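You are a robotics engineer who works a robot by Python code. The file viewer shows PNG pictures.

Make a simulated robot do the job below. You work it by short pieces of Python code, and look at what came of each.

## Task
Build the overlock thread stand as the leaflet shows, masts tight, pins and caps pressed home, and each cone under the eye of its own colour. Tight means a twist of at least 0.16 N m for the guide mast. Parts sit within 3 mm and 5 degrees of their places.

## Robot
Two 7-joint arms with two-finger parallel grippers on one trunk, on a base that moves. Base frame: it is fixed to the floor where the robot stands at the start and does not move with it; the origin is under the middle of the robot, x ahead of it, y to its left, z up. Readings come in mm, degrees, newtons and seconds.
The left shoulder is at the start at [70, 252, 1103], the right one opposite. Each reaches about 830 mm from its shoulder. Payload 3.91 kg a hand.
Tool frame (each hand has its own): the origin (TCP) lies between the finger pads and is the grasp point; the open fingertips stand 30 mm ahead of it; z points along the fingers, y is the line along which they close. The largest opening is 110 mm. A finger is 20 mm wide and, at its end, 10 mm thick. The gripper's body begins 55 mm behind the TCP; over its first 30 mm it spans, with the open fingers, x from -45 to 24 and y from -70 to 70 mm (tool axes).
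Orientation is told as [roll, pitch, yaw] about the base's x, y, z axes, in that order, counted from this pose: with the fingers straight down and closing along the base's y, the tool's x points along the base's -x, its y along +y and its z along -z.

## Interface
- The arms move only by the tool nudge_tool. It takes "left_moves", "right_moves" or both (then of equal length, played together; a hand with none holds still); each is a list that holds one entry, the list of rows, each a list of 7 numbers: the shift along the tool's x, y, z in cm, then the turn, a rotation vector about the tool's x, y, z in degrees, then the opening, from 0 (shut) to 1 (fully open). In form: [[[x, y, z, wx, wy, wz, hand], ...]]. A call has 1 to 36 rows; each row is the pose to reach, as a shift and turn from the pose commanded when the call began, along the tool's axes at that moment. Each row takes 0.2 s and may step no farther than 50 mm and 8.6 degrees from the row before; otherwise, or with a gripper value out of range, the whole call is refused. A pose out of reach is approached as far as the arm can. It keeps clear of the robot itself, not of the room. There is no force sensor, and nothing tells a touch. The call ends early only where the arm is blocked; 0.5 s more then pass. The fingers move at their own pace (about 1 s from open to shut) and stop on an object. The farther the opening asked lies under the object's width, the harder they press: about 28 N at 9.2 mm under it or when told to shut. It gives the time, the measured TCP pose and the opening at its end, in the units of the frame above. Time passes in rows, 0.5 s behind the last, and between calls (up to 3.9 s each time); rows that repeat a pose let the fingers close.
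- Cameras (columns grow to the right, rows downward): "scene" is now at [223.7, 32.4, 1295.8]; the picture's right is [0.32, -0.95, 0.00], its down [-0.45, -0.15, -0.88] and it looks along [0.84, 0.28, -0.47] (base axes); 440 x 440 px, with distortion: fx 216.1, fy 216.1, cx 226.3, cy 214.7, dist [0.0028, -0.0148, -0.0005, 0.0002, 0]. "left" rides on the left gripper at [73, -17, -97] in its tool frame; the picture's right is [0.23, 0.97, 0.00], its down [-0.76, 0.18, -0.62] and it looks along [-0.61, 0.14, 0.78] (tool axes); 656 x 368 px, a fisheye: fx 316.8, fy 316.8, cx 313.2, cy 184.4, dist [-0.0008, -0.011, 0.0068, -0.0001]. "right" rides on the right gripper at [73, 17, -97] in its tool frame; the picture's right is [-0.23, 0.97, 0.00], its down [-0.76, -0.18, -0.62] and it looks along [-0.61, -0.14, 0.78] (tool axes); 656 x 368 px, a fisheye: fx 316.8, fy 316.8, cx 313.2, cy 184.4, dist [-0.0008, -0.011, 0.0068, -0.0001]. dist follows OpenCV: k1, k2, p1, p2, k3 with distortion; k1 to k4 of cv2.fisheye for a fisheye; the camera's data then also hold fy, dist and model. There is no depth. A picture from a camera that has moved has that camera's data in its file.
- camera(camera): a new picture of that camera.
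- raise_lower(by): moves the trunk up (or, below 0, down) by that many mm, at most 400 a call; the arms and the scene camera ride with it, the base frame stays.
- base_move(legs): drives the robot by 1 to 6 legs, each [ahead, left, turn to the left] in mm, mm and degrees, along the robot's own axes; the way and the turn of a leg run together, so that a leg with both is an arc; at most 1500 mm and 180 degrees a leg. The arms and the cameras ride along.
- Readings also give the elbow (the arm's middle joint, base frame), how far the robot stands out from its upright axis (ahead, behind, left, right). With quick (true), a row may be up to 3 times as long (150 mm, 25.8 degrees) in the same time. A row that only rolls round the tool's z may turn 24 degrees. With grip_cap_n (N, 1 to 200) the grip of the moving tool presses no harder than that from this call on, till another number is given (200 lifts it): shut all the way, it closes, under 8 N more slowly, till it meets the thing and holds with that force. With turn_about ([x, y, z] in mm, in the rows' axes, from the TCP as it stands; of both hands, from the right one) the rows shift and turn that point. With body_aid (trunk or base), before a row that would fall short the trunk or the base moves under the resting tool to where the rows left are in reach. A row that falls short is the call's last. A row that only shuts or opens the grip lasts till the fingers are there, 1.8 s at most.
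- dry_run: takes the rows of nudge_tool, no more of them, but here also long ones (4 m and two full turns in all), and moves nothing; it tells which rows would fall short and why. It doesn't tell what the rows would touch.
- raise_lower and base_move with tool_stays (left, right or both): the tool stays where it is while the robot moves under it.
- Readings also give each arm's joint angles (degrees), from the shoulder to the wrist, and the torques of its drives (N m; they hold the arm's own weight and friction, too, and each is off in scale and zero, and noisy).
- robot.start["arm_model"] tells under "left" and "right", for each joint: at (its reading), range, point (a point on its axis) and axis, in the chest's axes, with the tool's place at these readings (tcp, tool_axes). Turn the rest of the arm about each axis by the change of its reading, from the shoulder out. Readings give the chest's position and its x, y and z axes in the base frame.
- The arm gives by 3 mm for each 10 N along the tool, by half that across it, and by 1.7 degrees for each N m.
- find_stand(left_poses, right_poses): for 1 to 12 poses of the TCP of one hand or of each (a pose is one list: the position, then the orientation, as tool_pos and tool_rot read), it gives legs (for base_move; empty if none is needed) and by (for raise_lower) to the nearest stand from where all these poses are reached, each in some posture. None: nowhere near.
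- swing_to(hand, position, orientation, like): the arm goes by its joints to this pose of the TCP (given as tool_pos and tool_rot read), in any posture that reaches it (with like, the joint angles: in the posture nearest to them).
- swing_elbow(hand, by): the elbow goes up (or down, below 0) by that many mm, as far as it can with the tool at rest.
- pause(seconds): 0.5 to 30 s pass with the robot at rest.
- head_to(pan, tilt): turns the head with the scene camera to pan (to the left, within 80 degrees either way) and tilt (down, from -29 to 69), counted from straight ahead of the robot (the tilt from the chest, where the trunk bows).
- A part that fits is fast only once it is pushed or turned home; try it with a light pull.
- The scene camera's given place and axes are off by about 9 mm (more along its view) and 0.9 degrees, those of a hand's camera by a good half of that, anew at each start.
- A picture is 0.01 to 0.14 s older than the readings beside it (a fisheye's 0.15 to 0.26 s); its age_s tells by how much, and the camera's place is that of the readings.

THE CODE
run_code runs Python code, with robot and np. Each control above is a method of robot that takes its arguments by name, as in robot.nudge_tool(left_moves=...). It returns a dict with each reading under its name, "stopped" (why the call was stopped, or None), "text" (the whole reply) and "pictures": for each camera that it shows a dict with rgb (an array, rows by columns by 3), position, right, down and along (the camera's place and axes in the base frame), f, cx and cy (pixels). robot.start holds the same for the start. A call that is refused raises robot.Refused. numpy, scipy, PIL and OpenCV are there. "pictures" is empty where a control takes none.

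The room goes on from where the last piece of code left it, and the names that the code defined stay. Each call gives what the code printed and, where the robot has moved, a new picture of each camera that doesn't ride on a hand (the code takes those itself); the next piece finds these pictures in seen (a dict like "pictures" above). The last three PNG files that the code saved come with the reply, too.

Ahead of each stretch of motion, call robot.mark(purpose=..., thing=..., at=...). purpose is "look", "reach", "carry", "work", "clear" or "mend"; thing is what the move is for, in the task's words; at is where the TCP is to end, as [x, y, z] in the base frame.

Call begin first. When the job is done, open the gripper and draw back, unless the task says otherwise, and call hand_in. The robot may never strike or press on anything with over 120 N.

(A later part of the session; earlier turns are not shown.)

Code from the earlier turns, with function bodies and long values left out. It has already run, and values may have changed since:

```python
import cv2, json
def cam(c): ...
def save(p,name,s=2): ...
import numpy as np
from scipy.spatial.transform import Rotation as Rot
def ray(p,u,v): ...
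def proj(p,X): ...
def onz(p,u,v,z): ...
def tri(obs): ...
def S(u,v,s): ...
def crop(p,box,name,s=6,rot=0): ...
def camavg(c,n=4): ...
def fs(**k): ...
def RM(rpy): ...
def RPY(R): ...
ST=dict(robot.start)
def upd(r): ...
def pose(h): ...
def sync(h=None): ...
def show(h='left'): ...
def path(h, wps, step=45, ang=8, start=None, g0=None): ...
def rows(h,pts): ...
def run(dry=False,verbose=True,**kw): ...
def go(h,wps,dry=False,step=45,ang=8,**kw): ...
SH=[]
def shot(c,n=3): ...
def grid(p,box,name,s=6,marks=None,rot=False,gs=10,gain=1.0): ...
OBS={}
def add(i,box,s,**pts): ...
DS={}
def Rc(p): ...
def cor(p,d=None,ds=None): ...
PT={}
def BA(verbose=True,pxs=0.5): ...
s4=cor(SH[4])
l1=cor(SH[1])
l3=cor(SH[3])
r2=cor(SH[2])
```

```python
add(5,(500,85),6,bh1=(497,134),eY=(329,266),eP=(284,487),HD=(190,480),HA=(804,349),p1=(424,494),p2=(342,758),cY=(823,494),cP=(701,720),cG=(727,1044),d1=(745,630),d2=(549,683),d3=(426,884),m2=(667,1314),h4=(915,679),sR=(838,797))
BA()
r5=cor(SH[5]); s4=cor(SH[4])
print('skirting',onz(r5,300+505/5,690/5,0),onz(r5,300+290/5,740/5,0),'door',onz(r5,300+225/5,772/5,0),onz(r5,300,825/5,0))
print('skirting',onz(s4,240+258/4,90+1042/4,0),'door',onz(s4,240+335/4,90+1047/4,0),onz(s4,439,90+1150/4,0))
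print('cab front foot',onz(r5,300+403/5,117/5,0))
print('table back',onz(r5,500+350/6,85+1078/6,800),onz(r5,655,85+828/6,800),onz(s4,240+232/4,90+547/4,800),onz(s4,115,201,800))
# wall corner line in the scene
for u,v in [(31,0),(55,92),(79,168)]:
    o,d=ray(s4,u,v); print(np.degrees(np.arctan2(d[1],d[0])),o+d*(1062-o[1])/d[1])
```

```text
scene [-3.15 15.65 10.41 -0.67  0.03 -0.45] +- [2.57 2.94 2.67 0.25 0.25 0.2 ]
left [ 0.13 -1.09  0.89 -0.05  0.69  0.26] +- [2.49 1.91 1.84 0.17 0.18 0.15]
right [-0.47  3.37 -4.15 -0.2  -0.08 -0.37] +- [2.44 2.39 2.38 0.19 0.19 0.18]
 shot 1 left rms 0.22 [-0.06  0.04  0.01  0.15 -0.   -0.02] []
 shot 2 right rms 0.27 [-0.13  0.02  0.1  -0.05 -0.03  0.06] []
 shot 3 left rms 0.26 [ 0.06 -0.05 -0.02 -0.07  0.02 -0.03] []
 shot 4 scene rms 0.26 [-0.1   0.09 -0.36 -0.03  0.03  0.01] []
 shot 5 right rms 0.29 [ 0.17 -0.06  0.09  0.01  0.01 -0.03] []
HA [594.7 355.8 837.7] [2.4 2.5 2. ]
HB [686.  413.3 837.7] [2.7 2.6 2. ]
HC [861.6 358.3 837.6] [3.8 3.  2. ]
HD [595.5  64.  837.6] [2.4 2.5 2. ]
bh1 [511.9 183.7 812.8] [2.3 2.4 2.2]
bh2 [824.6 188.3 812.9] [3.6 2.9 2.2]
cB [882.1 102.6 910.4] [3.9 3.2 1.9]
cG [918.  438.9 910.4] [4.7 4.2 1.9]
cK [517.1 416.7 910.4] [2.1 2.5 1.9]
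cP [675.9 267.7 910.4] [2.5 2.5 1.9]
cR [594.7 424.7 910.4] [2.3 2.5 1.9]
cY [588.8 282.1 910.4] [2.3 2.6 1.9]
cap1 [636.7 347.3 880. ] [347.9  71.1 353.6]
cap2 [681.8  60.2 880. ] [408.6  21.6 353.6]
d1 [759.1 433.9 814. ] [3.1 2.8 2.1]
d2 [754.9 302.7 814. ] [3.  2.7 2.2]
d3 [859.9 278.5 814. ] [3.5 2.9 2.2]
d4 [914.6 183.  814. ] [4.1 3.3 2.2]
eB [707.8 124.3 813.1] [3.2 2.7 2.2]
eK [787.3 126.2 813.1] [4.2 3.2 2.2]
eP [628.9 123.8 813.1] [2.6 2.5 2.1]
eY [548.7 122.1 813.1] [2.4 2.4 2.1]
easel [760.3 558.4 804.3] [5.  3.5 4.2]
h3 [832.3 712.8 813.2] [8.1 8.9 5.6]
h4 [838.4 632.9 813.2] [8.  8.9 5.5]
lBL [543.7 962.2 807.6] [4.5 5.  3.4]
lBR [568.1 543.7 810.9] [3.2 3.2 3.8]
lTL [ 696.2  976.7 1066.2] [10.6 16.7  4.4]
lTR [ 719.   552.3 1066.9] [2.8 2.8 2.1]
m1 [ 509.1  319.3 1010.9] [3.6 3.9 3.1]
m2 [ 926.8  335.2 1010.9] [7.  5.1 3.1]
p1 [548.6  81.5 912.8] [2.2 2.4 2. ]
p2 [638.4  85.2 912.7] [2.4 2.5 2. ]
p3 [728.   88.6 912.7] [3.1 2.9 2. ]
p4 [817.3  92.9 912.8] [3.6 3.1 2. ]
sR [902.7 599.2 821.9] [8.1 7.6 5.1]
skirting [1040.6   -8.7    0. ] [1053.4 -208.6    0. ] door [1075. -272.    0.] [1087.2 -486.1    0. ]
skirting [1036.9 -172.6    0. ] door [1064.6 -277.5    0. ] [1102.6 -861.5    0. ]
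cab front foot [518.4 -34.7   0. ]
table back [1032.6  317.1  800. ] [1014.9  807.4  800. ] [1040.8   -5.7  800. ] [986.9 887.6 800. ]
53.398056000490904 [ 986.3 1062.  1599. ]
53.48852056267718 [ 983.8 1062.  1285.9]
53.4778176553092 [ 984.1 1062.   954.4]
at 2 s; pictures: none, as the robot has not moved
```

```python
def boxl(x0,x1,y0,y1,z0,z1,n=8):
    c=[(x0,y0),(x1,y0),(x1,y1),(x0,y1),(x0,y0)]; L=[]
    for z in(z0,z1):
        for a,b in zip(c[:-1],c[1:]): L.append(np.linspace([*a,z],[*b,z],n))
    for a in c[:4]: L.append(np.linspace([*a,z0],[*a,z1],n))
    return L
def circ(c,r,n=40,R=np.eye(3)):
    t=np.linspace(0,2*np.pi,n); return np.array(c)+np.stack([r*np.cos(t),r*np.sin(t),0*t],1)@R.T
s0=cor(SH[0],ds=DS[4]); tp,tR=SH[2]['tool']
def front(p,W):
    k=((W-p['position'])@p['along'])>25
    return W[k]
Ls=boxl(-45,24,-70,70,-55,-85)+boxl(-10,10,55,65,30,-30)+[circ([0,0,-120],42),circ([0,0,-150],42),circ([0,0,-190],42)]
M=[proj(s0,front(s0,tp+a@tR.T)) for a in Ls if len(front(s0,tp+a@tR.T))>1]
grid(SH[0],(140,0,440,440),'a.png',3,M,gs=20,gain=1.5)
l1=cor(SH[1]); tp,tR=SH[1]['cmd']
Ls=boxl(-45,24,-70,70,-55,-85)+boxl(-10,10,55,65,30,-30)+boxl(-10,10,-55,-65,30,-30)
grid(SH[1],(0,0,656,368),'b.png',2,[proj(l1,tp+a@tR.T) for a in Ls],gs=20,gain=1.3)
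s4=cor(SH[4]); tp,tR=SH[1]['cmd']
grid(SH[0],(0,100,100,280),'c.png',6,[proj(s0,tp+a@tR.T) for a in Ls+[circ([0,0,-120],42),circ([0,0,-150],42)]],gain=1.5)
```

```text
at 2 s; pictures: a.png, b.png, c.png
```

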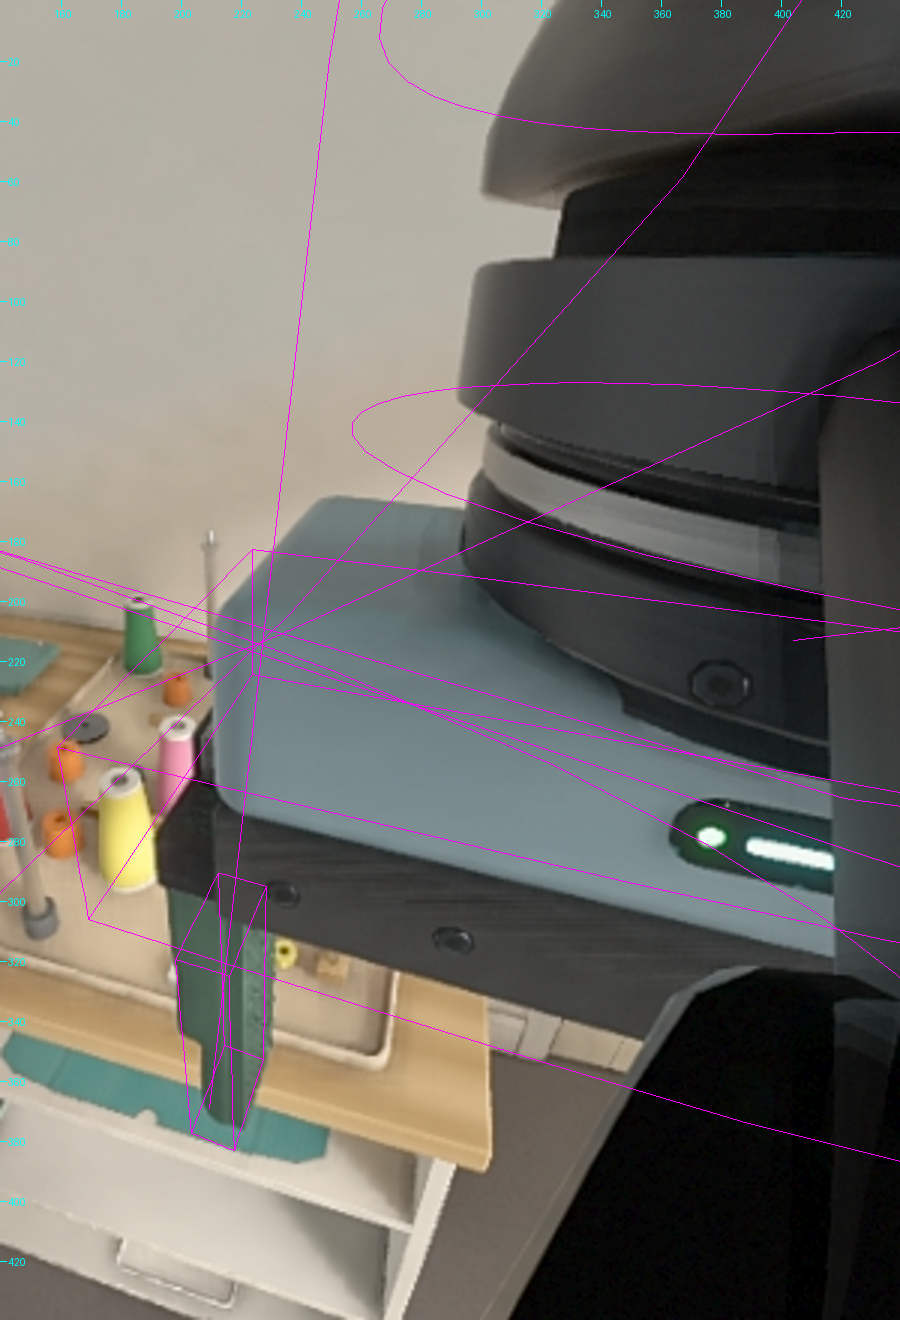

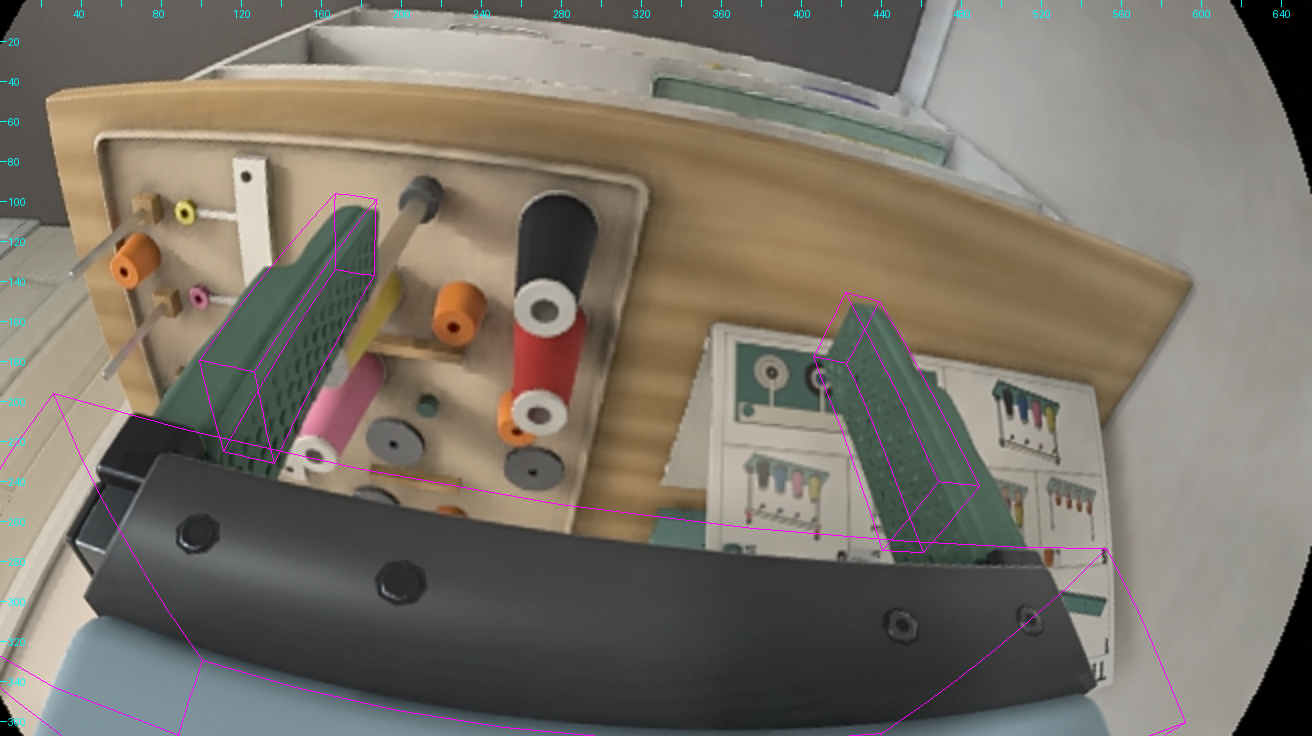

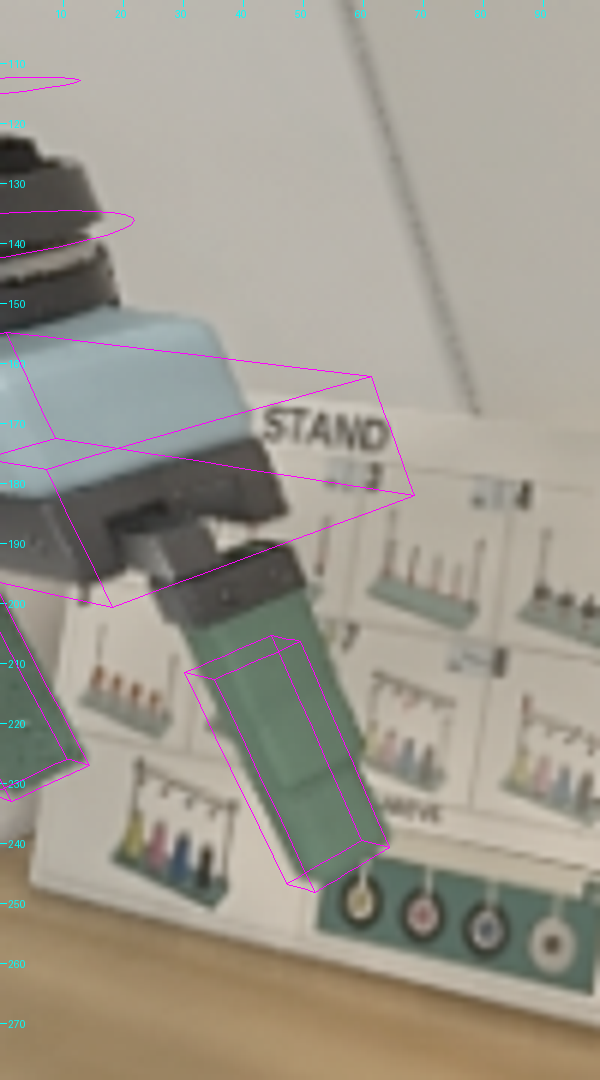

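```python
AM=robot.start['arm_model']
def fkc(q,h='left'):
    m=AM[h]; R=np.eye(3); t=np.zeros(3); pts=[]; ax=[]
    for i in range(7):
        p=np.array(m['point'][i]); a=np.array(m['axis'][i]); a=a/np.linalg.norm(a)
        pts.append(R@p+t); ax.append(R@a)
        Q=Rot.from_rotvec(a*np.radians(q[i]-m['at'][i])).as_matrix()
        t=R@(p-Q@p)+t; R=R@Q
    return R@np.array(m['tcp'])+t,R@np.array(m['tool_axes']).T,np.array(pts),np.array(ax)
def chest(): return np.array(ST['chest position']),np.array(ST['chest axes']).T
def fk(q,C=None,h='left'):
    cp,cR=C if C is not None else chest(); p,R,pts,ax=fkc(q,h)
    return cp+cR@p,cR@R,cp+pts@cR.T,ax@cR.T
p,R,pts,ax=fk(ST['left_joint angles']); print(p,RPY(R),pts,ST['left_elbow'])
RNG=np.array(AM['left']['range'])
def mkchest(x,y,hd,z=1112,bow=29.5,fx=50):
    Rz=Rot.from_euler('z',hd,degrees=True).as_matrix()
    return np.array([x,y,0])+Rz@np.array([fx,0,z]),Rz@Rot.from_euler('y',bow,degrees=True).as_matrix()
def ik(P,Rt,q0,C=None,ez=None,it=80,h='left'):
    q=np.array(q0,float)
    for k in range(it):
        p,R,pts,ax=fk(q,C,h)
        e=np.concatenate([(P-p),300*Rot.from_matrix(Rt@R.T).as_rotvec()])
        J=np.concatenate([np.cross(ax,p-pts).T,300*ax.T])
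        Jp=J.T@np.linalg.inv(J@J.T+100*np.eye(6)); dq=Jp@e
        if ez is not None:
            g=np.concatenate([np.cross(ax[:3],pts[3]-pts[:3])[:,2],np.zeros(4)]); N=np.eye(7)-np.linalg.pinv(J)@J; gn=N@g
            dq+=gn*np.clip(ez-pts[3,2],-30,30)/(gn@gn+400)
        s=np.abs(dq).max(); dq*=min(1,0.25/max(s,1e-9))
        q=np.clip(q+np.degrees(dq),RNG[:,0]+1,RNG[:,1]-1)
        if np.linalg.norm(e)<.2 and s<2e-3: break
    return q,np.linalg.norm(e)
def segd(a,b,c,d):
    A=np.linspace(a,b,40); B=np.linspace(c,d,60); return np.linalg.norm(A[:,None]-B[None],axis=2).min()
def leafclr(pts): return min(segd(pts[3],pts[5],PT['lTL'],PT['lTR']),segd(pts[1],pts[3],PT['lTL'],PT['lTR']))
q0=AM['left']['at']
for i in range(7):
    pass
p,R,pts,ax=fk([0,0,0,0,0,0,0],(np.zeros(3),np.eye(3))); print(p,pts,np.round(ax,2))
```

```text
[ 418.7  716.9 1057.2] [  0.3 -45.   -8.3] [[  70.5  182.5 1101.7]
 [  70.5  252.5 1101.7]
 [  47.3  348.6 1116.2]
 [  22.3  579.2 1152.6]
 [  97.7  647.4 1167.6]
 [ 285.7  735.4 1191.7]
 [ 324.2  730.1 1152.7]] [23.4, 579.9, 1151.1]
[  20.1  252.1 -830.1] [[  20.   182.     0. ]
 [  20.   252.     0. ]
 [  20.   252.   -99.9]
 [  50.   252.  -332.8]
 [  20.   252.  -431.1]
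 [  20.1  252.1 -640. ]
 [  20.   252.1 -695.1]] [[ 0. -1.  0.]
 [ 1.  0. -0.]
 [ 0.  0.  1.]
 [ 0. -1.  0.]
 [-0. -0.  1.]
 [ 0. -1. -0.]
 [ 0. -0.  1.]]
at 2 s; pictures: none, as the robot has not moved
```

```python
keys={'mastL':([885,915,1000],[0,0,0]),'mastLup':([885,915,1040],[0,0,0]),'mastR':([905,602,1000],[0,0,0]),'disc1':([822,875,845],[0,0,0]),'disc3':([832,712,845],[0,0,0]),'disc4':([837,632,845],[0,0,0]),
 'm1':([509,319,1000],[0,0,-40]),'m2':([927,335,1000],[0,0,-20]),'m2up':([900,380,1120],[0,0,-20]),'p1':([549,81,900],[0,0,-70]),'p4':([817,93,900],[0,0,-50]),'d4':([915,183,835],[0,0,-40]),'cB':([882,103,900],[0,0,-40]),'cK':([517,417,900],[0,0,-40])}
seed=[60,110,0,70,100,-70,0]
def evalstand(x,y,hd,z,bow=29.5):
    C=mkchest(x,y,hd,z,bow); o=[]
    for n,(P_,r_) in keys.items():
        q,e=ik(np.array(P_,float),RM(r_),seed,C,ez=1400,it=60)
        pts=fk(q,C)[2]
        o.append('%s:%s'%(n,('%d/%d'%(leafclr(pts),q[3]) if e<3 else 'X%d'%e)))
    print((x,y,hd,z),' '.join(o))
for st in [(150,450,-60,1112),(150,450,-60,1200,15),(150,520,-60,1200,15),(150,520,-60,1112),(150,380,-60,1150),(150,450,-40,1150),(150,450,-80,1150),(180,430,-65,1150),(200,430,-65,1150)]: evalstand(*st)
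```

```text
(150, 450, -60, 1112) mastL:X106 mastLup:X57 mastR:X21 disc1:X46 disc3:X37 disc4:X37 m1:X151 m2:X131 m2up:X164 p1:X195 p4:X256 d4:X86 cB:X232 cK:X230
(150, 450, -60, 1200) mastL:X37 mastLup:X106 mastR:X79 disc1:X43 disc3:X67 disc4:X62 m1:X68 m2:X255 m2up:296/80 p1:X257 p4:X396 d4:X434 cB:X336 cK:X131
(150, 520, -60, 1200) mastL:X67 mastLup:X106 mastR:X61 disc1:X62 disc3:X62 disc4:X58 m1:X6 m2:X123 m2up:294/73 p1:X366 p4:X13 d4:X111 cB:X63 cK:X230
(150, 520, -60, 1112) mastL:X96 mastLup:X17 mastR:X14 disc1:X36 disc3:X37 disc4:X37 m1:X155 m2:X151 m2up:X180 p1:X259 p4:X313 d4:X94 cB:X225 cK:X170
(150, 380, -60, 1150) mastL:X63 mastLup:X49 mastR:X13 disc1:X93 disc3:X42 disc4:X42 m1:X159 m2:X97 m2up:X121 p1:X156 p4:X191 d4:X358 cB:X131 cK:X277
(150, 450, -40, 1150) mastL:X25 mastLup:X111 mastR:X58 disc1:X20 disc3:X33 disc4:X149 m1:X154 m2:X283 m2up:X312 p1:X351 p4:X432 d4:X391 cB:X463 cK:X211
(150, 450, -80, 1150) mastL:X68 mastLup:X64 mastR:X14 disc1:X176 disc3:X30 disc4:X37 m1:X171 m2:X67 m2up:307/82 p1:X202 p4:X185 d4:X206 cB:X227 cK:X255
(180, 430, -65, 1150) mastL:X38 mastLup:X44 mastR:X90 disc1:X107 disc3:X90 disc4:X78 m1:X150 m2:X99 m2up:273/87 p1:X162 p4:X187 d4:X322 cB:X129 cK:X327
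(200, 430, -65, 1150) mastL:X82 mastLup:X72 mastR:X94 disc1:X54 disc3:X85 disc4:X60 m1:X163 m2:X62 m2up:258/93 p1:X170 p4:X192 d4:X305 cB:X163 cK:X354
at 2 s; pictures: none, as the robot has not moved
```

```python
RT0=np.round(fkc(np.zeros(7))[1]); print(RT0)
def Ry(a): c,s=np.cos(a),np.sin(a); return np.array([[c,0,s],[0,1,0],[-s,0,c]])
_q4=np.radians(np.linspace(11.5,144,400)); _e=np.array([30,0,-333.]); _f=np.array([-30,0,-307.])
_d=np.array([np.linalg.norm(_e+Ry(-a)@_f) for a in _q4])
wrap=lambda a:(a+180)%360-180
import warnings; warnings.filterwarnings('ignore')
def ika(P,Rt,C=None,n=72,marg=2):
    cp,cR=C if C is not None else chest()
    Pc=cR.T@(np.array(P,float)-cp); Rc_=cR.T@Rt; Sh=np.array([20,252.,0]); W=Pc-190*Rc_[:,2]-Sh; d=np.linalg.norm(W)
    if d>_d[0] or d<_d[-1]: return [],d
    q4=np.interp(-d,-_d,_q4); w=_e+Ry(-q4)@_f
    A=Rot.align_vectors([W/d],[w/np.linalg.norm(w)])[0]
    R3=Rot.from_rotvec(np.outer(np.linspace(0,2*np.pi,n,endpoint=False),W/d))*A
    E=R3.as_euler('YXZ',degrees=True); Wr=((R3*Rot.from_matrix(Ry(-q4))).inv()*Rot.from_matrix(Rc_@RT0.T)).as_euler('ZYZ',degrees=True)
    el=cp+(Sh+R3.apply(_e))@cR.T; out=[]
    for k in range(n):
        a,b,c=E[k]; u,v,t=Wr[k]
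        for s3 in([-a,b,c],[-(a+180),180-b,c+180]):
            for w3 in([u,-v,t],[u+180,v,t+180]):
                q=wrap(np.array(s3+[np.degrees(q4)]+w3))
                if np.all(q>RNG[:,0]+marg) and np.all(q<RNG[:,1]-marg): out.append((q,el[k]))
    return out,d
def lclr(el,W): return segd(el,W,PT['lTL'],PT['lTR'])
def evalstand(x,y,hd,z,bow=29.5,keys=keys):
    C=mkchest(x,y,hd,z,bow); o=[]
    for n,(P_,r_) in keys.items():
        Rt=RM(r_); sol,d=ika(P_,Rt,C,n=36)
        if not sol: o.append('%s:X%d'%(n,d)); continue
        q,el=max(sol,key=lambda s:s[1][2])
        o.append('%s:%d(%d)'%(n,d,lclr(el,np.array(P_)-190*Rt[:,2])) if P_[1]>550 else '%s:%d'%(n,d))
    print((x,y,hd,z),' '.join(o))
for st in [(150,450,-60,1112),(150,450,-60,1200,15),(150,520,-60,1200,15),(150,520,-60,1112),(150,380,-60,1150),(150,450,-40,1150),(150,450,-80,1150),(180,430,-65,1150),(200,430,-65,1150)]: evalstand(*st)
```

```text
[[-1. -0. -0.]
 [-0.  1.  0.]
 [ 0.  0. -1.]]
(150, 450, -60, 1112) mastL:631(135) mastLup:638(144) mastR:517(198) disc1:555(61) disc3:476(80) disc4:454(84) m1:X242 m2:562 m2up:556 p1:460 p4:593 d4:617 cB:634 cK:X153
(150, 450, -60, 1200) mastL:625(172) mastLup:626(199) mastR:509(215) disc1:574(72) disc3:498(90) disc4:476(97) m1:X223 m2:554 m2up:528 p1:470 p4:601 d4:634 cB:641 cK:X183
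(150, 520, -60, 1200) mastL:583(199) mastLup:584(227) mastR:502(215) disc1:533(82) disc3:474(97) disc4:464(98) m1:287 m2:581 m2up:550 p1:536 p4:X652 d4:X673 cB:X688 cK:X229
(150, 520, -60, 1112) mastL:590(174) mastLup:597(198) mastR:510(196) disc1:513(75) disc3:452(84) disc4:442(85) m1:302 m2:589 m2up:578 p1:527 p4:X645 d4:X657 cB:X682 cK:X206
(150, 380, -60, 1150) mastL:X673 mastLup:X678 mastR:528(203) disc1:608(48) disc3:515(80) disc4:484(86) m1:X174 m2:539 m2up:530 p1:398 p4:548 d4:588 cB:593 cK:X129
(150, 450, -40, 1150) mastL:611(169) mastLup:615(193) mastR:543(196) disc1:544(67) disc3:492(81) disc4:485(81) m1:320 m2:624 m2up:604 p1:553 p4:X681 d4:X700 cB:X719 cK:X243
(150, 450, -80, 1150) mastL:X682 mastLup:X686 mastR:527(204) disc1:617(26) disc3:519(77) disc4:485(87) m1:X155 m2:527 m2up:520 p1:376 p4:529 d4:572 cB:575 cK:X118
(180, 430, -65, 1150) mastL:629(153) mastLup:634(170) mastR:487(212) disc1:564(70) disc3:472(91) disc4:442(96) m1:X179 m2:512 m2up:502 p1:413 p4:541 d4:572 cB:582 cK:X111
(200, 430, -65, 1150) mastL:615(172) mastLup:620(193) mastR:468(215) disc1:551(76) disc3:455(96) disc4:424(100) m1:X172 m2:493 m2up:484 p1:408 p4:527 d4:555 cB:567 cK:X97
at 2 s; pictures: none, as the robot has not moved
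```

```python
for P_ in [[1000,450,950],[1040,450,950],[1080,450,950],[1000,300,950],[1050,300,950],[980,600,950]]:
    print(P_); fs(left_poses=[P_+[0,0,0]])
print('both'); 
for x in (750,800,850,900): fs(left_poses=[[x,550,950,0,0,0]],right_poses=[[x,50,950,0,0,0]])
```

```text
[1000, 450, 950]
legs: [[150.0, 300.0, 0.0], [0.0, 0.0, -60.0]]
by: 0.0
[1040, 450, 950]
legs: None
by: None
[1080, 450, 950]
legs: None
by: None
[1000, 300, 950]
legs: [[675.0, -375.0, 0.0]]
by: 0.0
[1050, 300, 950]
legs: [[750.0, -375.0, 0.0]]
by: 0.0
[980, 600, 950]
legs: [[150.0, 450.0, 0.0], [0.0, 0.0, -60.0]]
by: 0.0
both
legs: [[150.0, 300.0, 0.0]]
by: 0.0
legs: [[150.0, 300.0, 0.0]]
by: 0.0
legs: None
by: None
legs: None
by: None
at 2 s; pictures: scene
```

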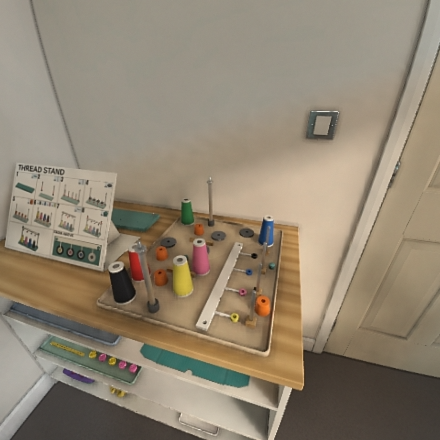

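```python
def listp(C,keys):
  for n,(P_,r_) in keys.items():
    Rt=RM(r_); sol,d=ika(P_,Rt,C,n=72)
    sol=[s for s in sol if s[0][5]<0]
    if not sol: print(n,'X',int(d)); continue
    sol.sort(key=lambda s:-s[1][2]); q,el=sol[0]
    print(n,int(d),q.round(),el.round(),int(lclr(el,np.array(P_)-190*Rt[:,2])),'n',len(sol))
print('B'); listp(mkchest(160,460,-40),keys)
print('A'); listp(mkchest(160,460,-62),keys)
```

```text
B
mastL 602 [ 14. 123. -49.  52. 160. -73. -22.] [ 609.  793. 1253.] 161 n 63
mastLup 609 [  -5.  133.  -69.   48. -161.  -78.  -39.] [ 640.  731. 1264.] 186 n 59
mastR 538 [ 166.   17.  137.   77. -158.  -61.  -13.] [ 627.  549. 1312.] 188 n 44
disc1 525 [ -10.  131.  -58.   81. -160.  -42.  -44.] [ 653.  726. 1245.] 71 n 66
disc3 474 [ 164.   32.  137.   96. -158.  -34.  -30.] [ 659.  626. 1276.] 78 n 51
disc4 468 [ -9. 140. -25.  97. 159. -32.  14.] [ 652.  666. 1279.] 78 n 48
m1 332 [ 167.   28. -122.  129.  122.  -63.   80.] [ 628.  574. 1316.] 252 n 17
m2 624 [ 143.    3.  144.   39. -148.  -81.   -4.] [ 636.  434. 1213.] 198 n 42
m2up 610 [ 158.    2.  142.   47. -152.  -88.   -8.] [ 602.  456. 1293.] 260 n 33
p1 557 [ 150.  -14. -143.   71.  150.  -56.   19.] [ 530.  349. 1241.] 327 n 22
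p4 X 680
d4 X 693
cB X 717
cK X 240
A
mastL 621 [  40.  117. -122.   40. -161.  -78.  -47.] [ 668.  699. 1225.] 149 n 60
mastLup 628 [  39.  118. -125.   35. -158.  -85.  -47.] [ 666.  698. 1230.] 163 n 31
mastR 505 [ 28. 139. -63.  87. 160. -56.   4.] [ 634.  613. 1336.] 197 n 38
disc1 545 [  39.  118. -115.   75. -162.  -45.  -52.] [ 670.  692. 1231.] 72 n 70
disc3 465 [  12.  129.  -82.   98. -157.  -32.  -43.] [ 687.  594. 1280.] 86 n 68
disc4 442 [ 25. 130. -72. 104. 161. -28.   1.] [ 668.  624. 1293.] 84 n 61
m1 X 237
m2 551 [ -3. 143. -21.  72. 162. -63.  11.] [ 677.  475. 1304.] 237 n 45
m2up 546 [ 16. 143. -22.  74. 152. -78.  15.] [ 640.  542. 1347.] 275 n 26
p1 458 [ 156.   18. -145.  100.  127.  -50.   42.] [ 621.  319. 1273.] 326 n 20
p4 586 [ 141.   -2.  142.   59. -140.  -64.  -23.] [ 571.  241. 1203.] 369 n 50
d4 607 [-43. 144.  14.  49. 152. -60.   6.] [ 710.  372. 1156.] 201 n 69
cB 626 [ 133.   10.  142.   37. -143.  -73.  -10.] [ 631.  270. 1156.] 308 n 65
cK X 145
at 2 s; pictures: none, as the robot has not moved
```

```python
L=path('left',[([385,420,1110],[0,-15,-10],0.7),([350,135,1120],[0,0,-20],0.5)],step=48)
run(dry=True,left=L); print(len(L))
```

```text
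every row is in reach
13
at 2 s; pictures: scene
```

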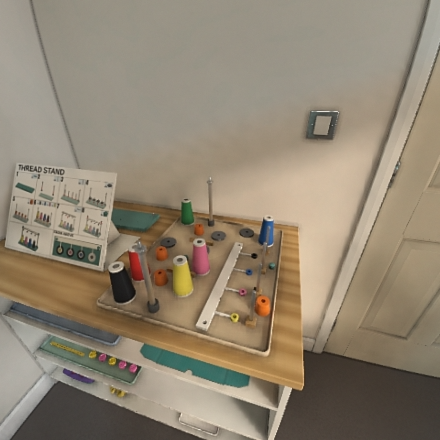

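```python
robot.mark(purpose='reach',thing='guide mast',at=[350,135,1120])
run(left=path('left',[([385,400,1110],[0,-20,-15],0.7)],step=48))
a=shot('left',4)
run(left=path('left',[([350,135,1120],[0,0,-20],0.5)],step=48))
b=shot('left',4); c=shot('scene',4)
grid(a,(0,0,656,300),'a.png',2,gs=20); grid(b,(0,0,656,300),'b.png',2,gs=20)
print(a['id'],b['id'],c['id'],ST['stands out'])
```

```text
left t 4.0 pos [ 382.8  399.1 1107.5] rot [  0.1 -19.7 -15.1] w 77.0 | meas-cmd [-2.2 -0.9 -2.5] [ 0.2  0.3 -0.1] | stopped None
   q [50.3, 111.7, 3.0, 124.8, 114.7, -78.8, 18.6] elbow [52.5, 557.4, 1230.7] tau [4.79, 10.47, 6.05, -4.8, -0.1, 0.36, 0.01]
left t 6.1 pos [ 352.8  135.1 1117. ] rot [  0.2  -0.1 -20. ] w 55.3 | meas-cmd [ 2.8  0.1 -3. ] [ 0.2 -0.2  0. ] | stopped None
   q [0.6, 146.8, 61.5, 121.1, 137.6, -77.6, 49.2] elbow [224.7, 411.2, 1349.6] tau [9.44, 1.02, 4.61, -6.45, -0.13, 0.09, -0.04]
6 7 8 [400.0, 302.0, 487.0, 590.0]
at 6 s; pictures: scene, a.png, b.png
```

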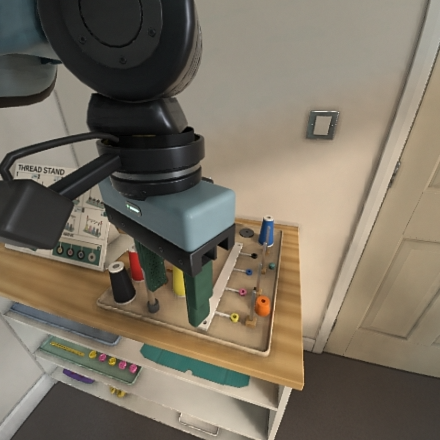

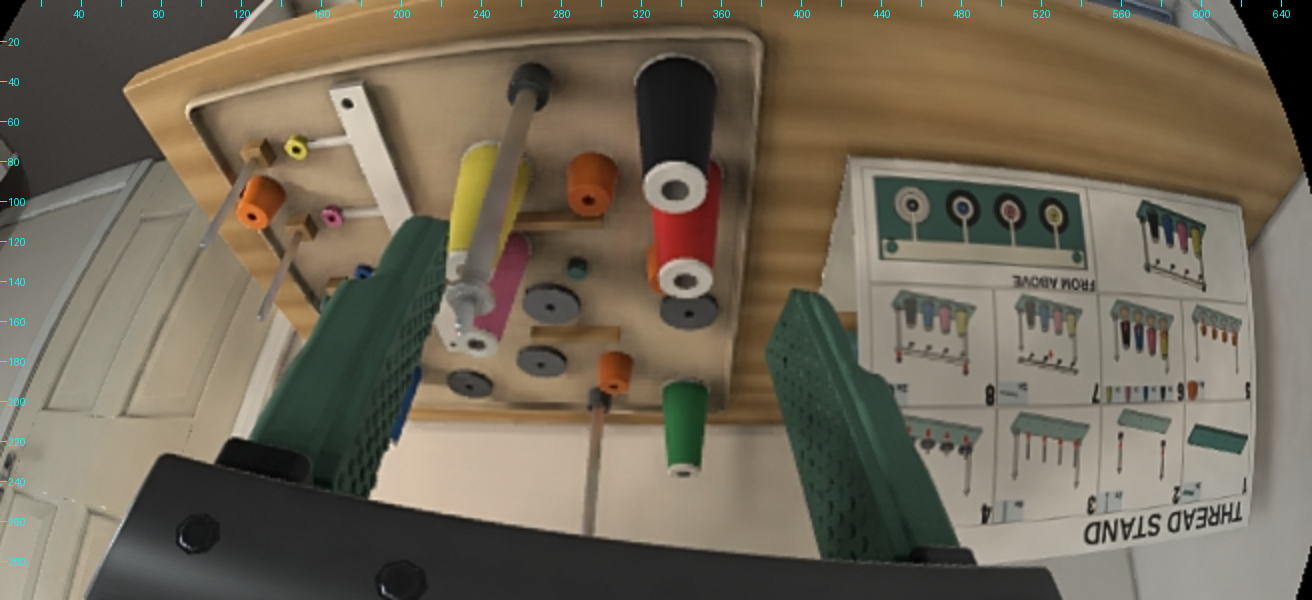

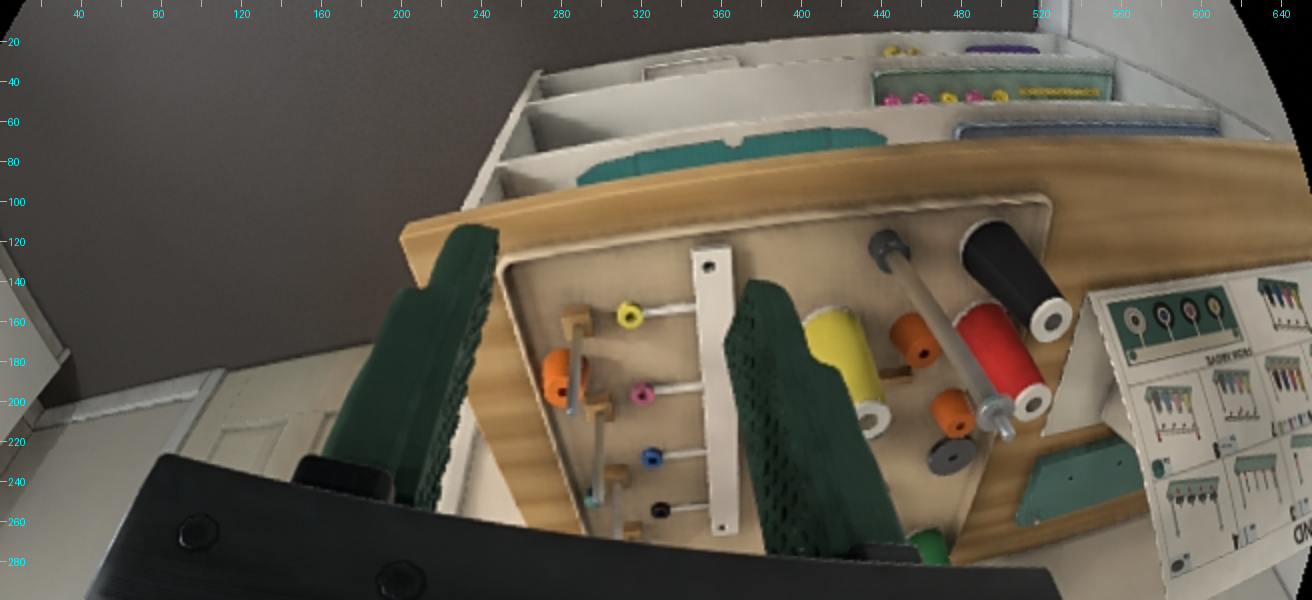

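```python
grid(SH[6],(85,15,370,250),'a.png',5)
grid(SH[7],(265,100,575,285),'b.png',5)
s8=cor(SH[8]); tp,tR=pose('left')
Ls=boxl(-24,24,-55,55,-55,-95)+[circ([0,0,-120],32),circ([0,0,-190],42)]+boxl(55,100,-40,5,-85,-130)
grid(SH[8],(0,0,300,340),'c.png',3,[proj(s8,front(s8,tp+a@tR.T)) for a in Ls if len(front(s8,tp+a@tR.T))>1]+[proj(s8,cor(SH[7])['position'])],gs=20,gain=1.5)
```

```text
at 6 s; pictures: a.png, b.png, c.png
```

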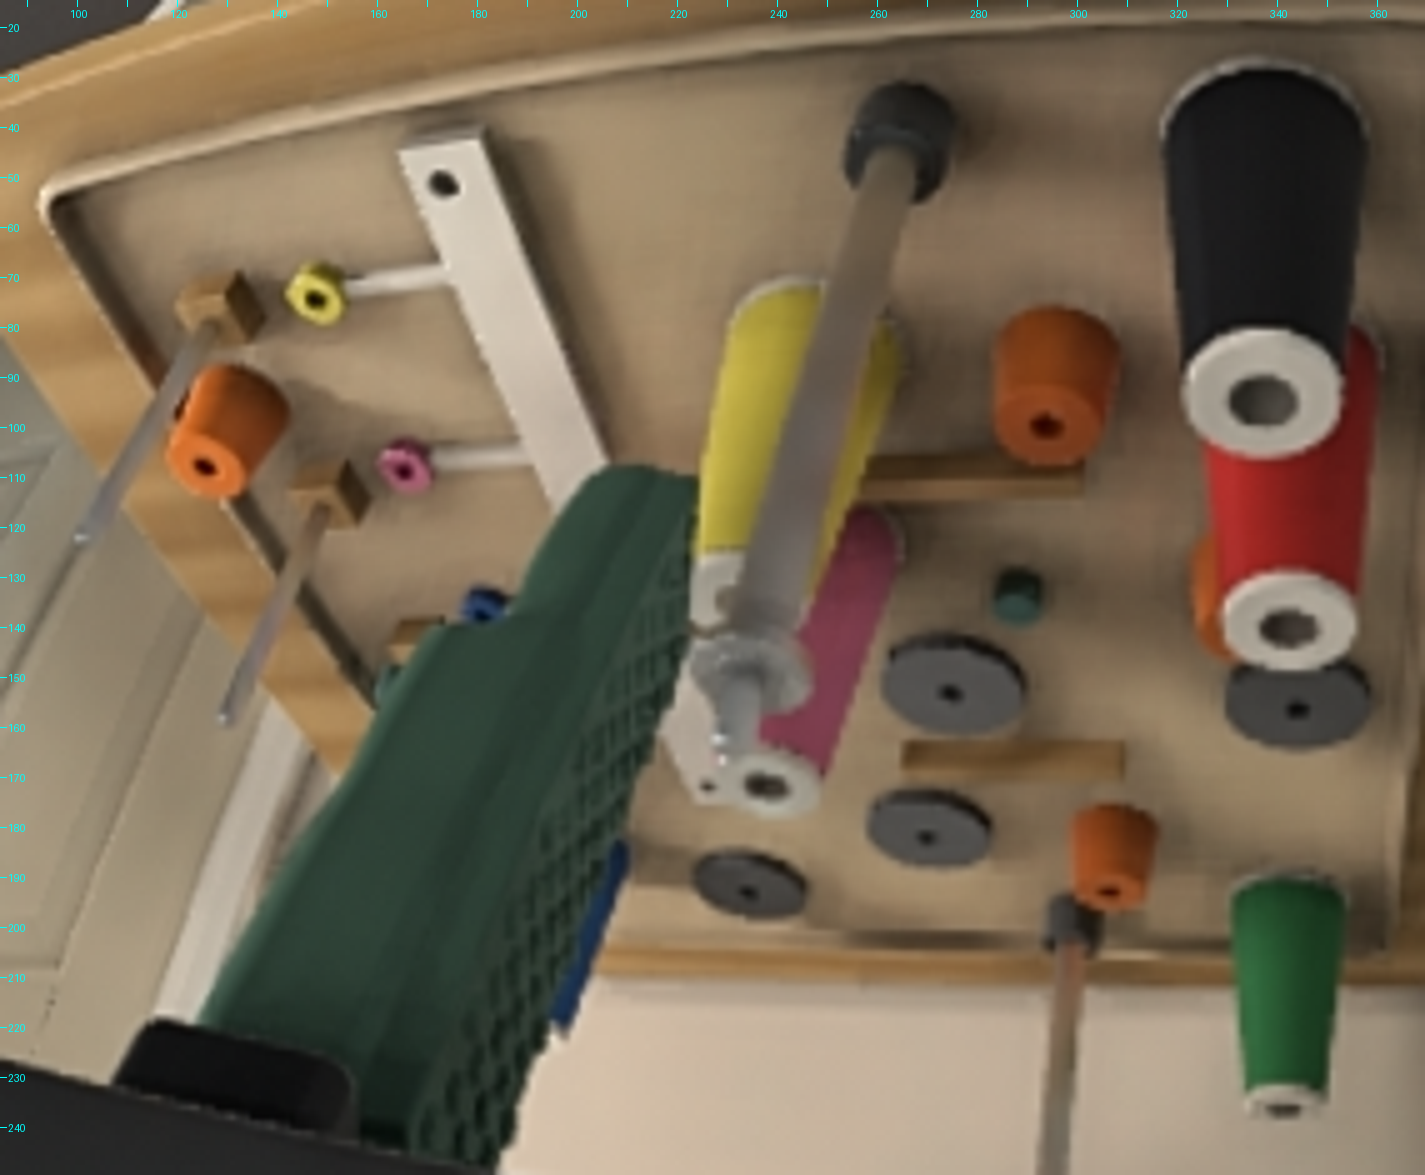

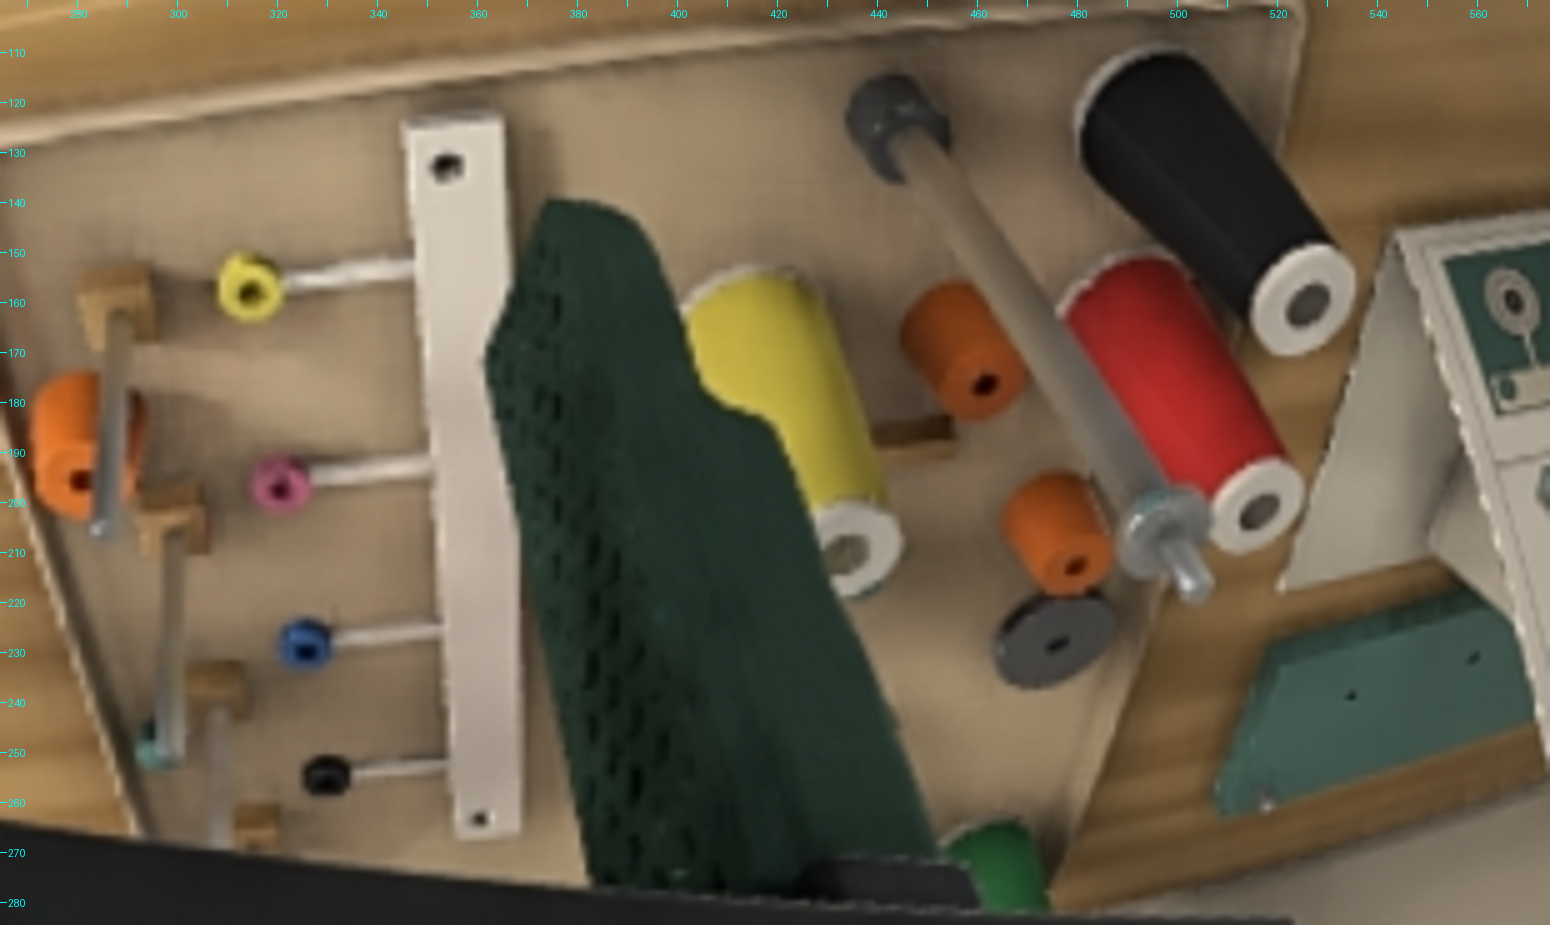

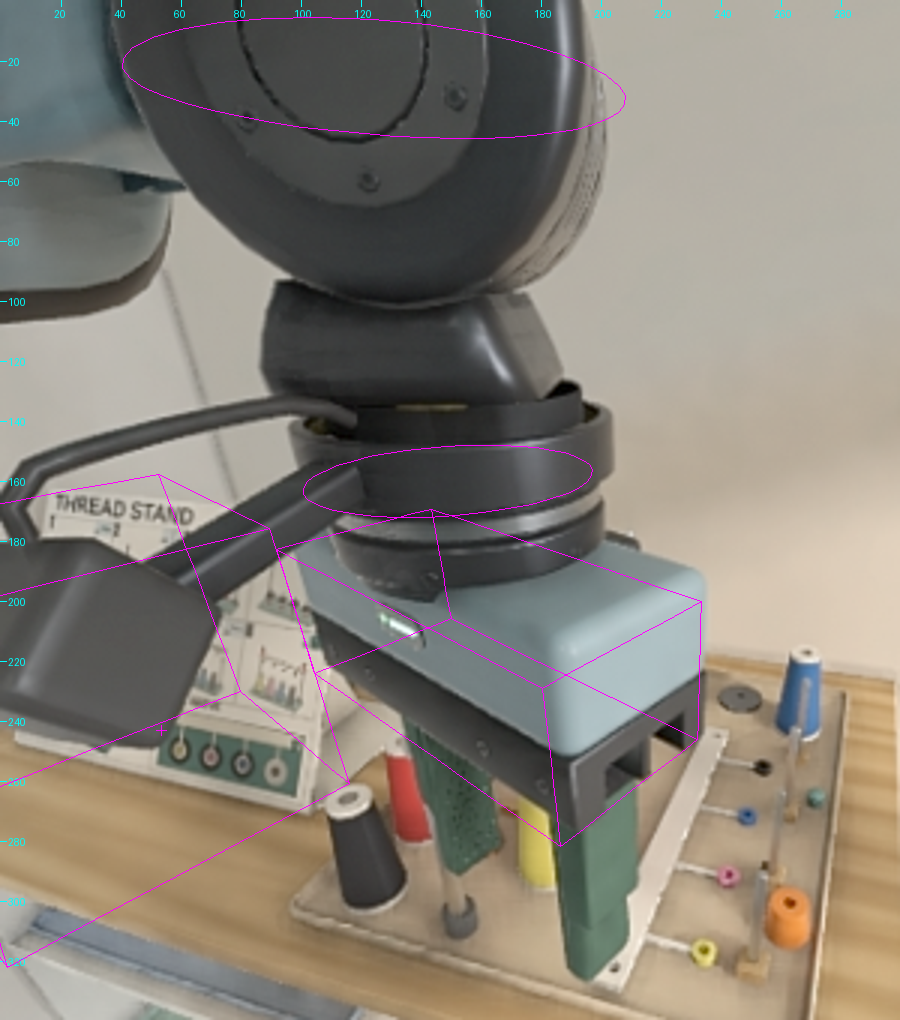

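```python
add(6,(85,15),5,bh1=(443,184),eY=(315,299),eP=(404,470),HD=(205,466),HA=(1047,426),cK=(1263,400),cR=(1289,627),cP=(766,786),cG=(1284,1107),HC=(1110,891),d1=(1298,709),d2=(951,693),d3=(927,838),d4=(748,892),bh2=(708,786),cap1=(1017,606),p1=(84,537),p2=(227,717),m1=(735,757))
add(7,(265,100),5,bh1=(447,166),bh2=(480,819),eY=(251,291),eP=(281,488),eB=(307,651),eK=(326,780),HD=(82,481),HA=(985,384),HB=(1076,566),cK=(1307,305),cR=(1259,512),cY=(846,555),d1=(1057,643),h4=(1351,695),h3=(1473,657),sR=(1267,803),m1=(1196,588),p1=(102,529),p2=(167,752))
PT.pop('cap1'); BA()
```

```text
scene [-4.18 12.86  9.22 -0.82  0.16 -0.46] +- [2.28 2.69 2.36 0.23 0.23 0.19]
left [ 0.29 -1.23  0.77 -0.24  0.79  0.37] +- [1.94 1.77 1.66 0.15 0.14 0.14]
right [ 0.2   4.34 -6.27 -0.17 -0.22 -0.36] +- [2.13 2.18 2.24 0.17 0.18 0.16]
 shot 1 left rms 0.24 [-0.18 -0.4   0.36 -0.04  0.05 -0.05] []
 shot 2 right rms 0.50 [-0.05  0.23  0.21 -0.06 -0.01  0.02] []
 shot 3 left rms 0.36 [-0.05 -0.44  0.49 -0.21  0.1  -0.16] []
 shot 4 scene rms 0.27 [-0.11  0.13 -0.33 -0.04  0.03  0.  ] []
 shot 5 right rms 0.31 [ 0.11 -0.24  0.03  0.01 -0.   -0.01] []
 shot 6 left rms 0.61 [-0.02  2.58 -1.01  0.42 -0.42  0.21] [('m1', np.float64(2.3))]
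 shot 7 left rms 0.32 [ 0.24 -0.52 -0.07  0.04  0.01 -0.03] []
HA [594.5 355.3 838.8] [2.3 2.3 1.8]
HB [686.2 412.7 838.8] [2.6 2.5 1.9]
HC [860.4 358.9 838.8] [3.6 2.8 1.9]
HD [595.3  63.4 838.8] [2.3 2.3 1.9]
bh1 [511.6 183.2 814.3] [2.2 2.2 2. ]
bh2 [824.3 187.3 814.3] [3.3 2.7 2. ]
cB [882.4 101.7 911.5] [3.8 3.1 1.8]
cG [916.  436.8 911.5] [3.9 3.  1.8]
cK [517.2 416.  911.4] [2.  2.2 1.8]
cP [675.8 267.2 911.5] [2.4 2.4 1.8]
cR [595.  424.2 911.5] [2.2 2.3 1.8]
cY [588.9 282.1 911.5] [2.2 2.3 1.8]
cap1 [695.7 334.7 821.2] [10.9  3.2 10. ]
cap2 [750.9  62.9 821.2] [11.9  3.  10. ]
d1 [759.2 433.6 814.9] [2.9 2.6 2. ]
d2 [755.  302.4 814.9] [2.9 2.6 2. ]
d3 [859.9 277.9 814.9] [3.3 2.7 2. ]
d4 [914.4 182.2 814.9] [3.8 3.  2. ]
eB [708.1 124.  814.4] [2.9 2.5 2. ]
eK [786.7 125.1 814.4] [3.4 2.7 2. ]
eP [628.4 123.1 814.4] [2.5 2.3 2. ]
eY [548.3 121.7 814.4] [2.3 2.2 2. ]
easel [760.7 557.7 805.3] [4.9 3.4 4.1]
h3 [826.  704.3 817.7] [6.7 6.8 4.4]
h4 [832.9 623.9 817.7] [6.6 6.4 4.4]
lBL [544.8 962.6 807.5] [4.2 4.6 3.3]
lBR [567.9 542.9 812.5] [3.2 2.9 3.7]
lTL [ 700.4  981.7 1065.6] [10.4 16.5  4.2]
lTR [ 719.3  551.7 1067.9] [2.8 2.6 2. ]
m1 [ 509.7  320.5 1012.9] [2.  2.2 1.9]
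m2 [ 924.   332.7 1012.9] [5.1 4.  1.9]
p1 [548.2  81.3 914.1] [2.1 2.2 1.9]
p2 [638.3  84.8 914. ] [2.3 2.3 1.9]
p3 [728.  88. 914.] [3.1 2.8 1.9]
p4 [817.3  92.2 914.1] [3.5 3.  1.9]
sR [900.5 595.2 824.3] [7.  5.9 4.2]
at 6 s; pictures: none, as the robot has not moved
```

```python
for i in range(3):
    r=robot.camera(camera='left'); p=r['pictures']['left']; print(r.get('time'),p['age_s'],p['position'],r.get('left_tool_pos'),r.get('left_joint torques'),p['rgb'].mean())
print(r['text'])
def shift(a,b,box):
    A=cv2.cvtColor(a['rgb'],cv2.COLOR_RGB2GRAY)[box[1]:box[3],box[0]:box[2]].astype(np.float32); B=cv2.cvtColor(b['rgb'],cv2.COLOR_RGB2GRAY)[box[1]:box[3],box[0]:box[2]].astype(np.float32)
    W=np.eye(2,3,dtype=np.float32); cv2.findTransformECC(A,B,W,cv2.MOTION_TRANSLATION); return W[:,2]
print(np.round(shift(SH[7],p,(430,100,560,260)),2).tolist(),SH[7]['position'])
```

```text
None 0.191 [ 279.6  144.7 1212.7] None None 80.46213464342524
None 0.191 [ 279.6  144.7 1212.7] None None 78.77271810931424
None 0.191 [ 279.6  144.7 1212.7] None None 76.6125756671969
taken
[-0.0, 0.0] [ 279.6  144.7 1212.7]
at 6 s; pictures: none, as the robot has not moved
```

```python
def arcleg(x,y,hd):
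    x0,y0,h0=ST['robot x, y, heading']; th=np.radians(hd-h0)
    D=Rot.from_euler('z',-np.radians(h0)-th/2).apply([x-x0,y-y0,0])[:2]*(1 if abs(th)<1e-6 else (th/2)/np.sin(th/2))
    return [float(D[0]),float(D[1]),float(hd-h0)]
leg=arcleg(155,465,-40); print(leg)
robot.mark(purpose='reach',thing='guide mast',at=[510,340,1120])
r=upd(robot.base_move(legs=[leg])); print(r['text']); sync()
a=shot('left',3); c=shot('scene',3)
grid(a,(0,0,656,300),'a.png',2,[proj(cor(a),PT[n]) for n in PT],gs=20); print(a['id'],c['id'])
```

```text
[-16.2948875380262, 495.9560119801034, -40.0]
time: 11.0
left_tool_pos: [506.5, 333.3, 1116.3]
left_tool_rot: [0.2, -0.1, -59.9]
left_width: 55.3
left_joint angles: [0.6, 146.7, 61.5, 121.1, 137.7, -77.6, 49.2]
left_joint torques: [9.89, 1.78, 4.62, -6.22, -0.09, 0.09, 0.03]
left_elbow: [583.8, 627.5, 1351.4]
right_tool_pos: [254.3, 40.3, 1099.1]
right_tool_rot: [0.0, 0.0, -39.8]
right_width: 109.9
right_joint angles: [140.7, 58.9, -74.9, 128.2, -59.7, 108.0, -104.2]
right_joint torques: [11.75, -1.32, 5.44, -2.24, 0.11, 0.0, -0.07]
right_elbow: [6.7, -105.6, 1179.0]
trunk travel left (down, up): [-366.0, 148.0]
robot x, y, heading: [150.3, 454.5, -40.1]
stands out: [400.0, 302.0, 486.0, 591.0]
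chest position: [189.1, 420.8, 1112.8]
chest axes: [[0.6678, -0.5564, -0.4944], [0.6403, 0.7681, 0.0004], [0.3795, -0.3168, 0.8692]]
head pan, tilt: [18.5, 28.3]
9 10
at 11 s; pictures: scene, a.png
```

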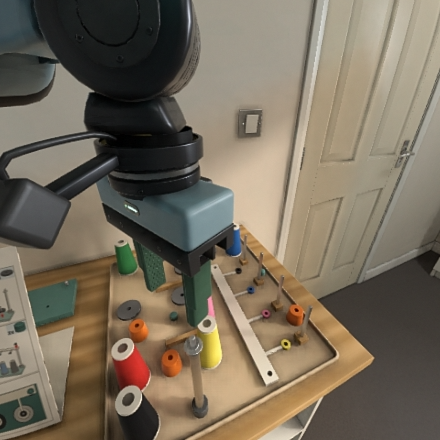

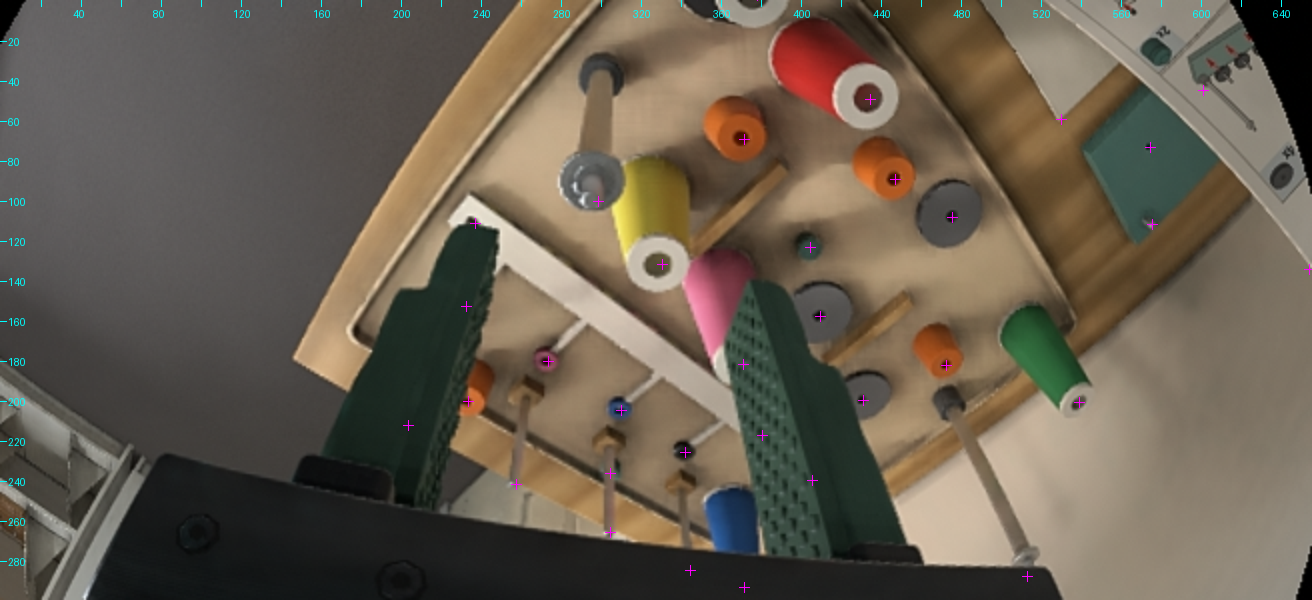

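```python
grid(SH[9],(220,0,460,280),'a.png',5)
grid(SH[9],(420,20,620,290),'b.png',5)
grid(SH[10],(20,215,340,440),'c.png',5)
```

```text
at 11 s; pictures: a.png, b.png, c.png
```

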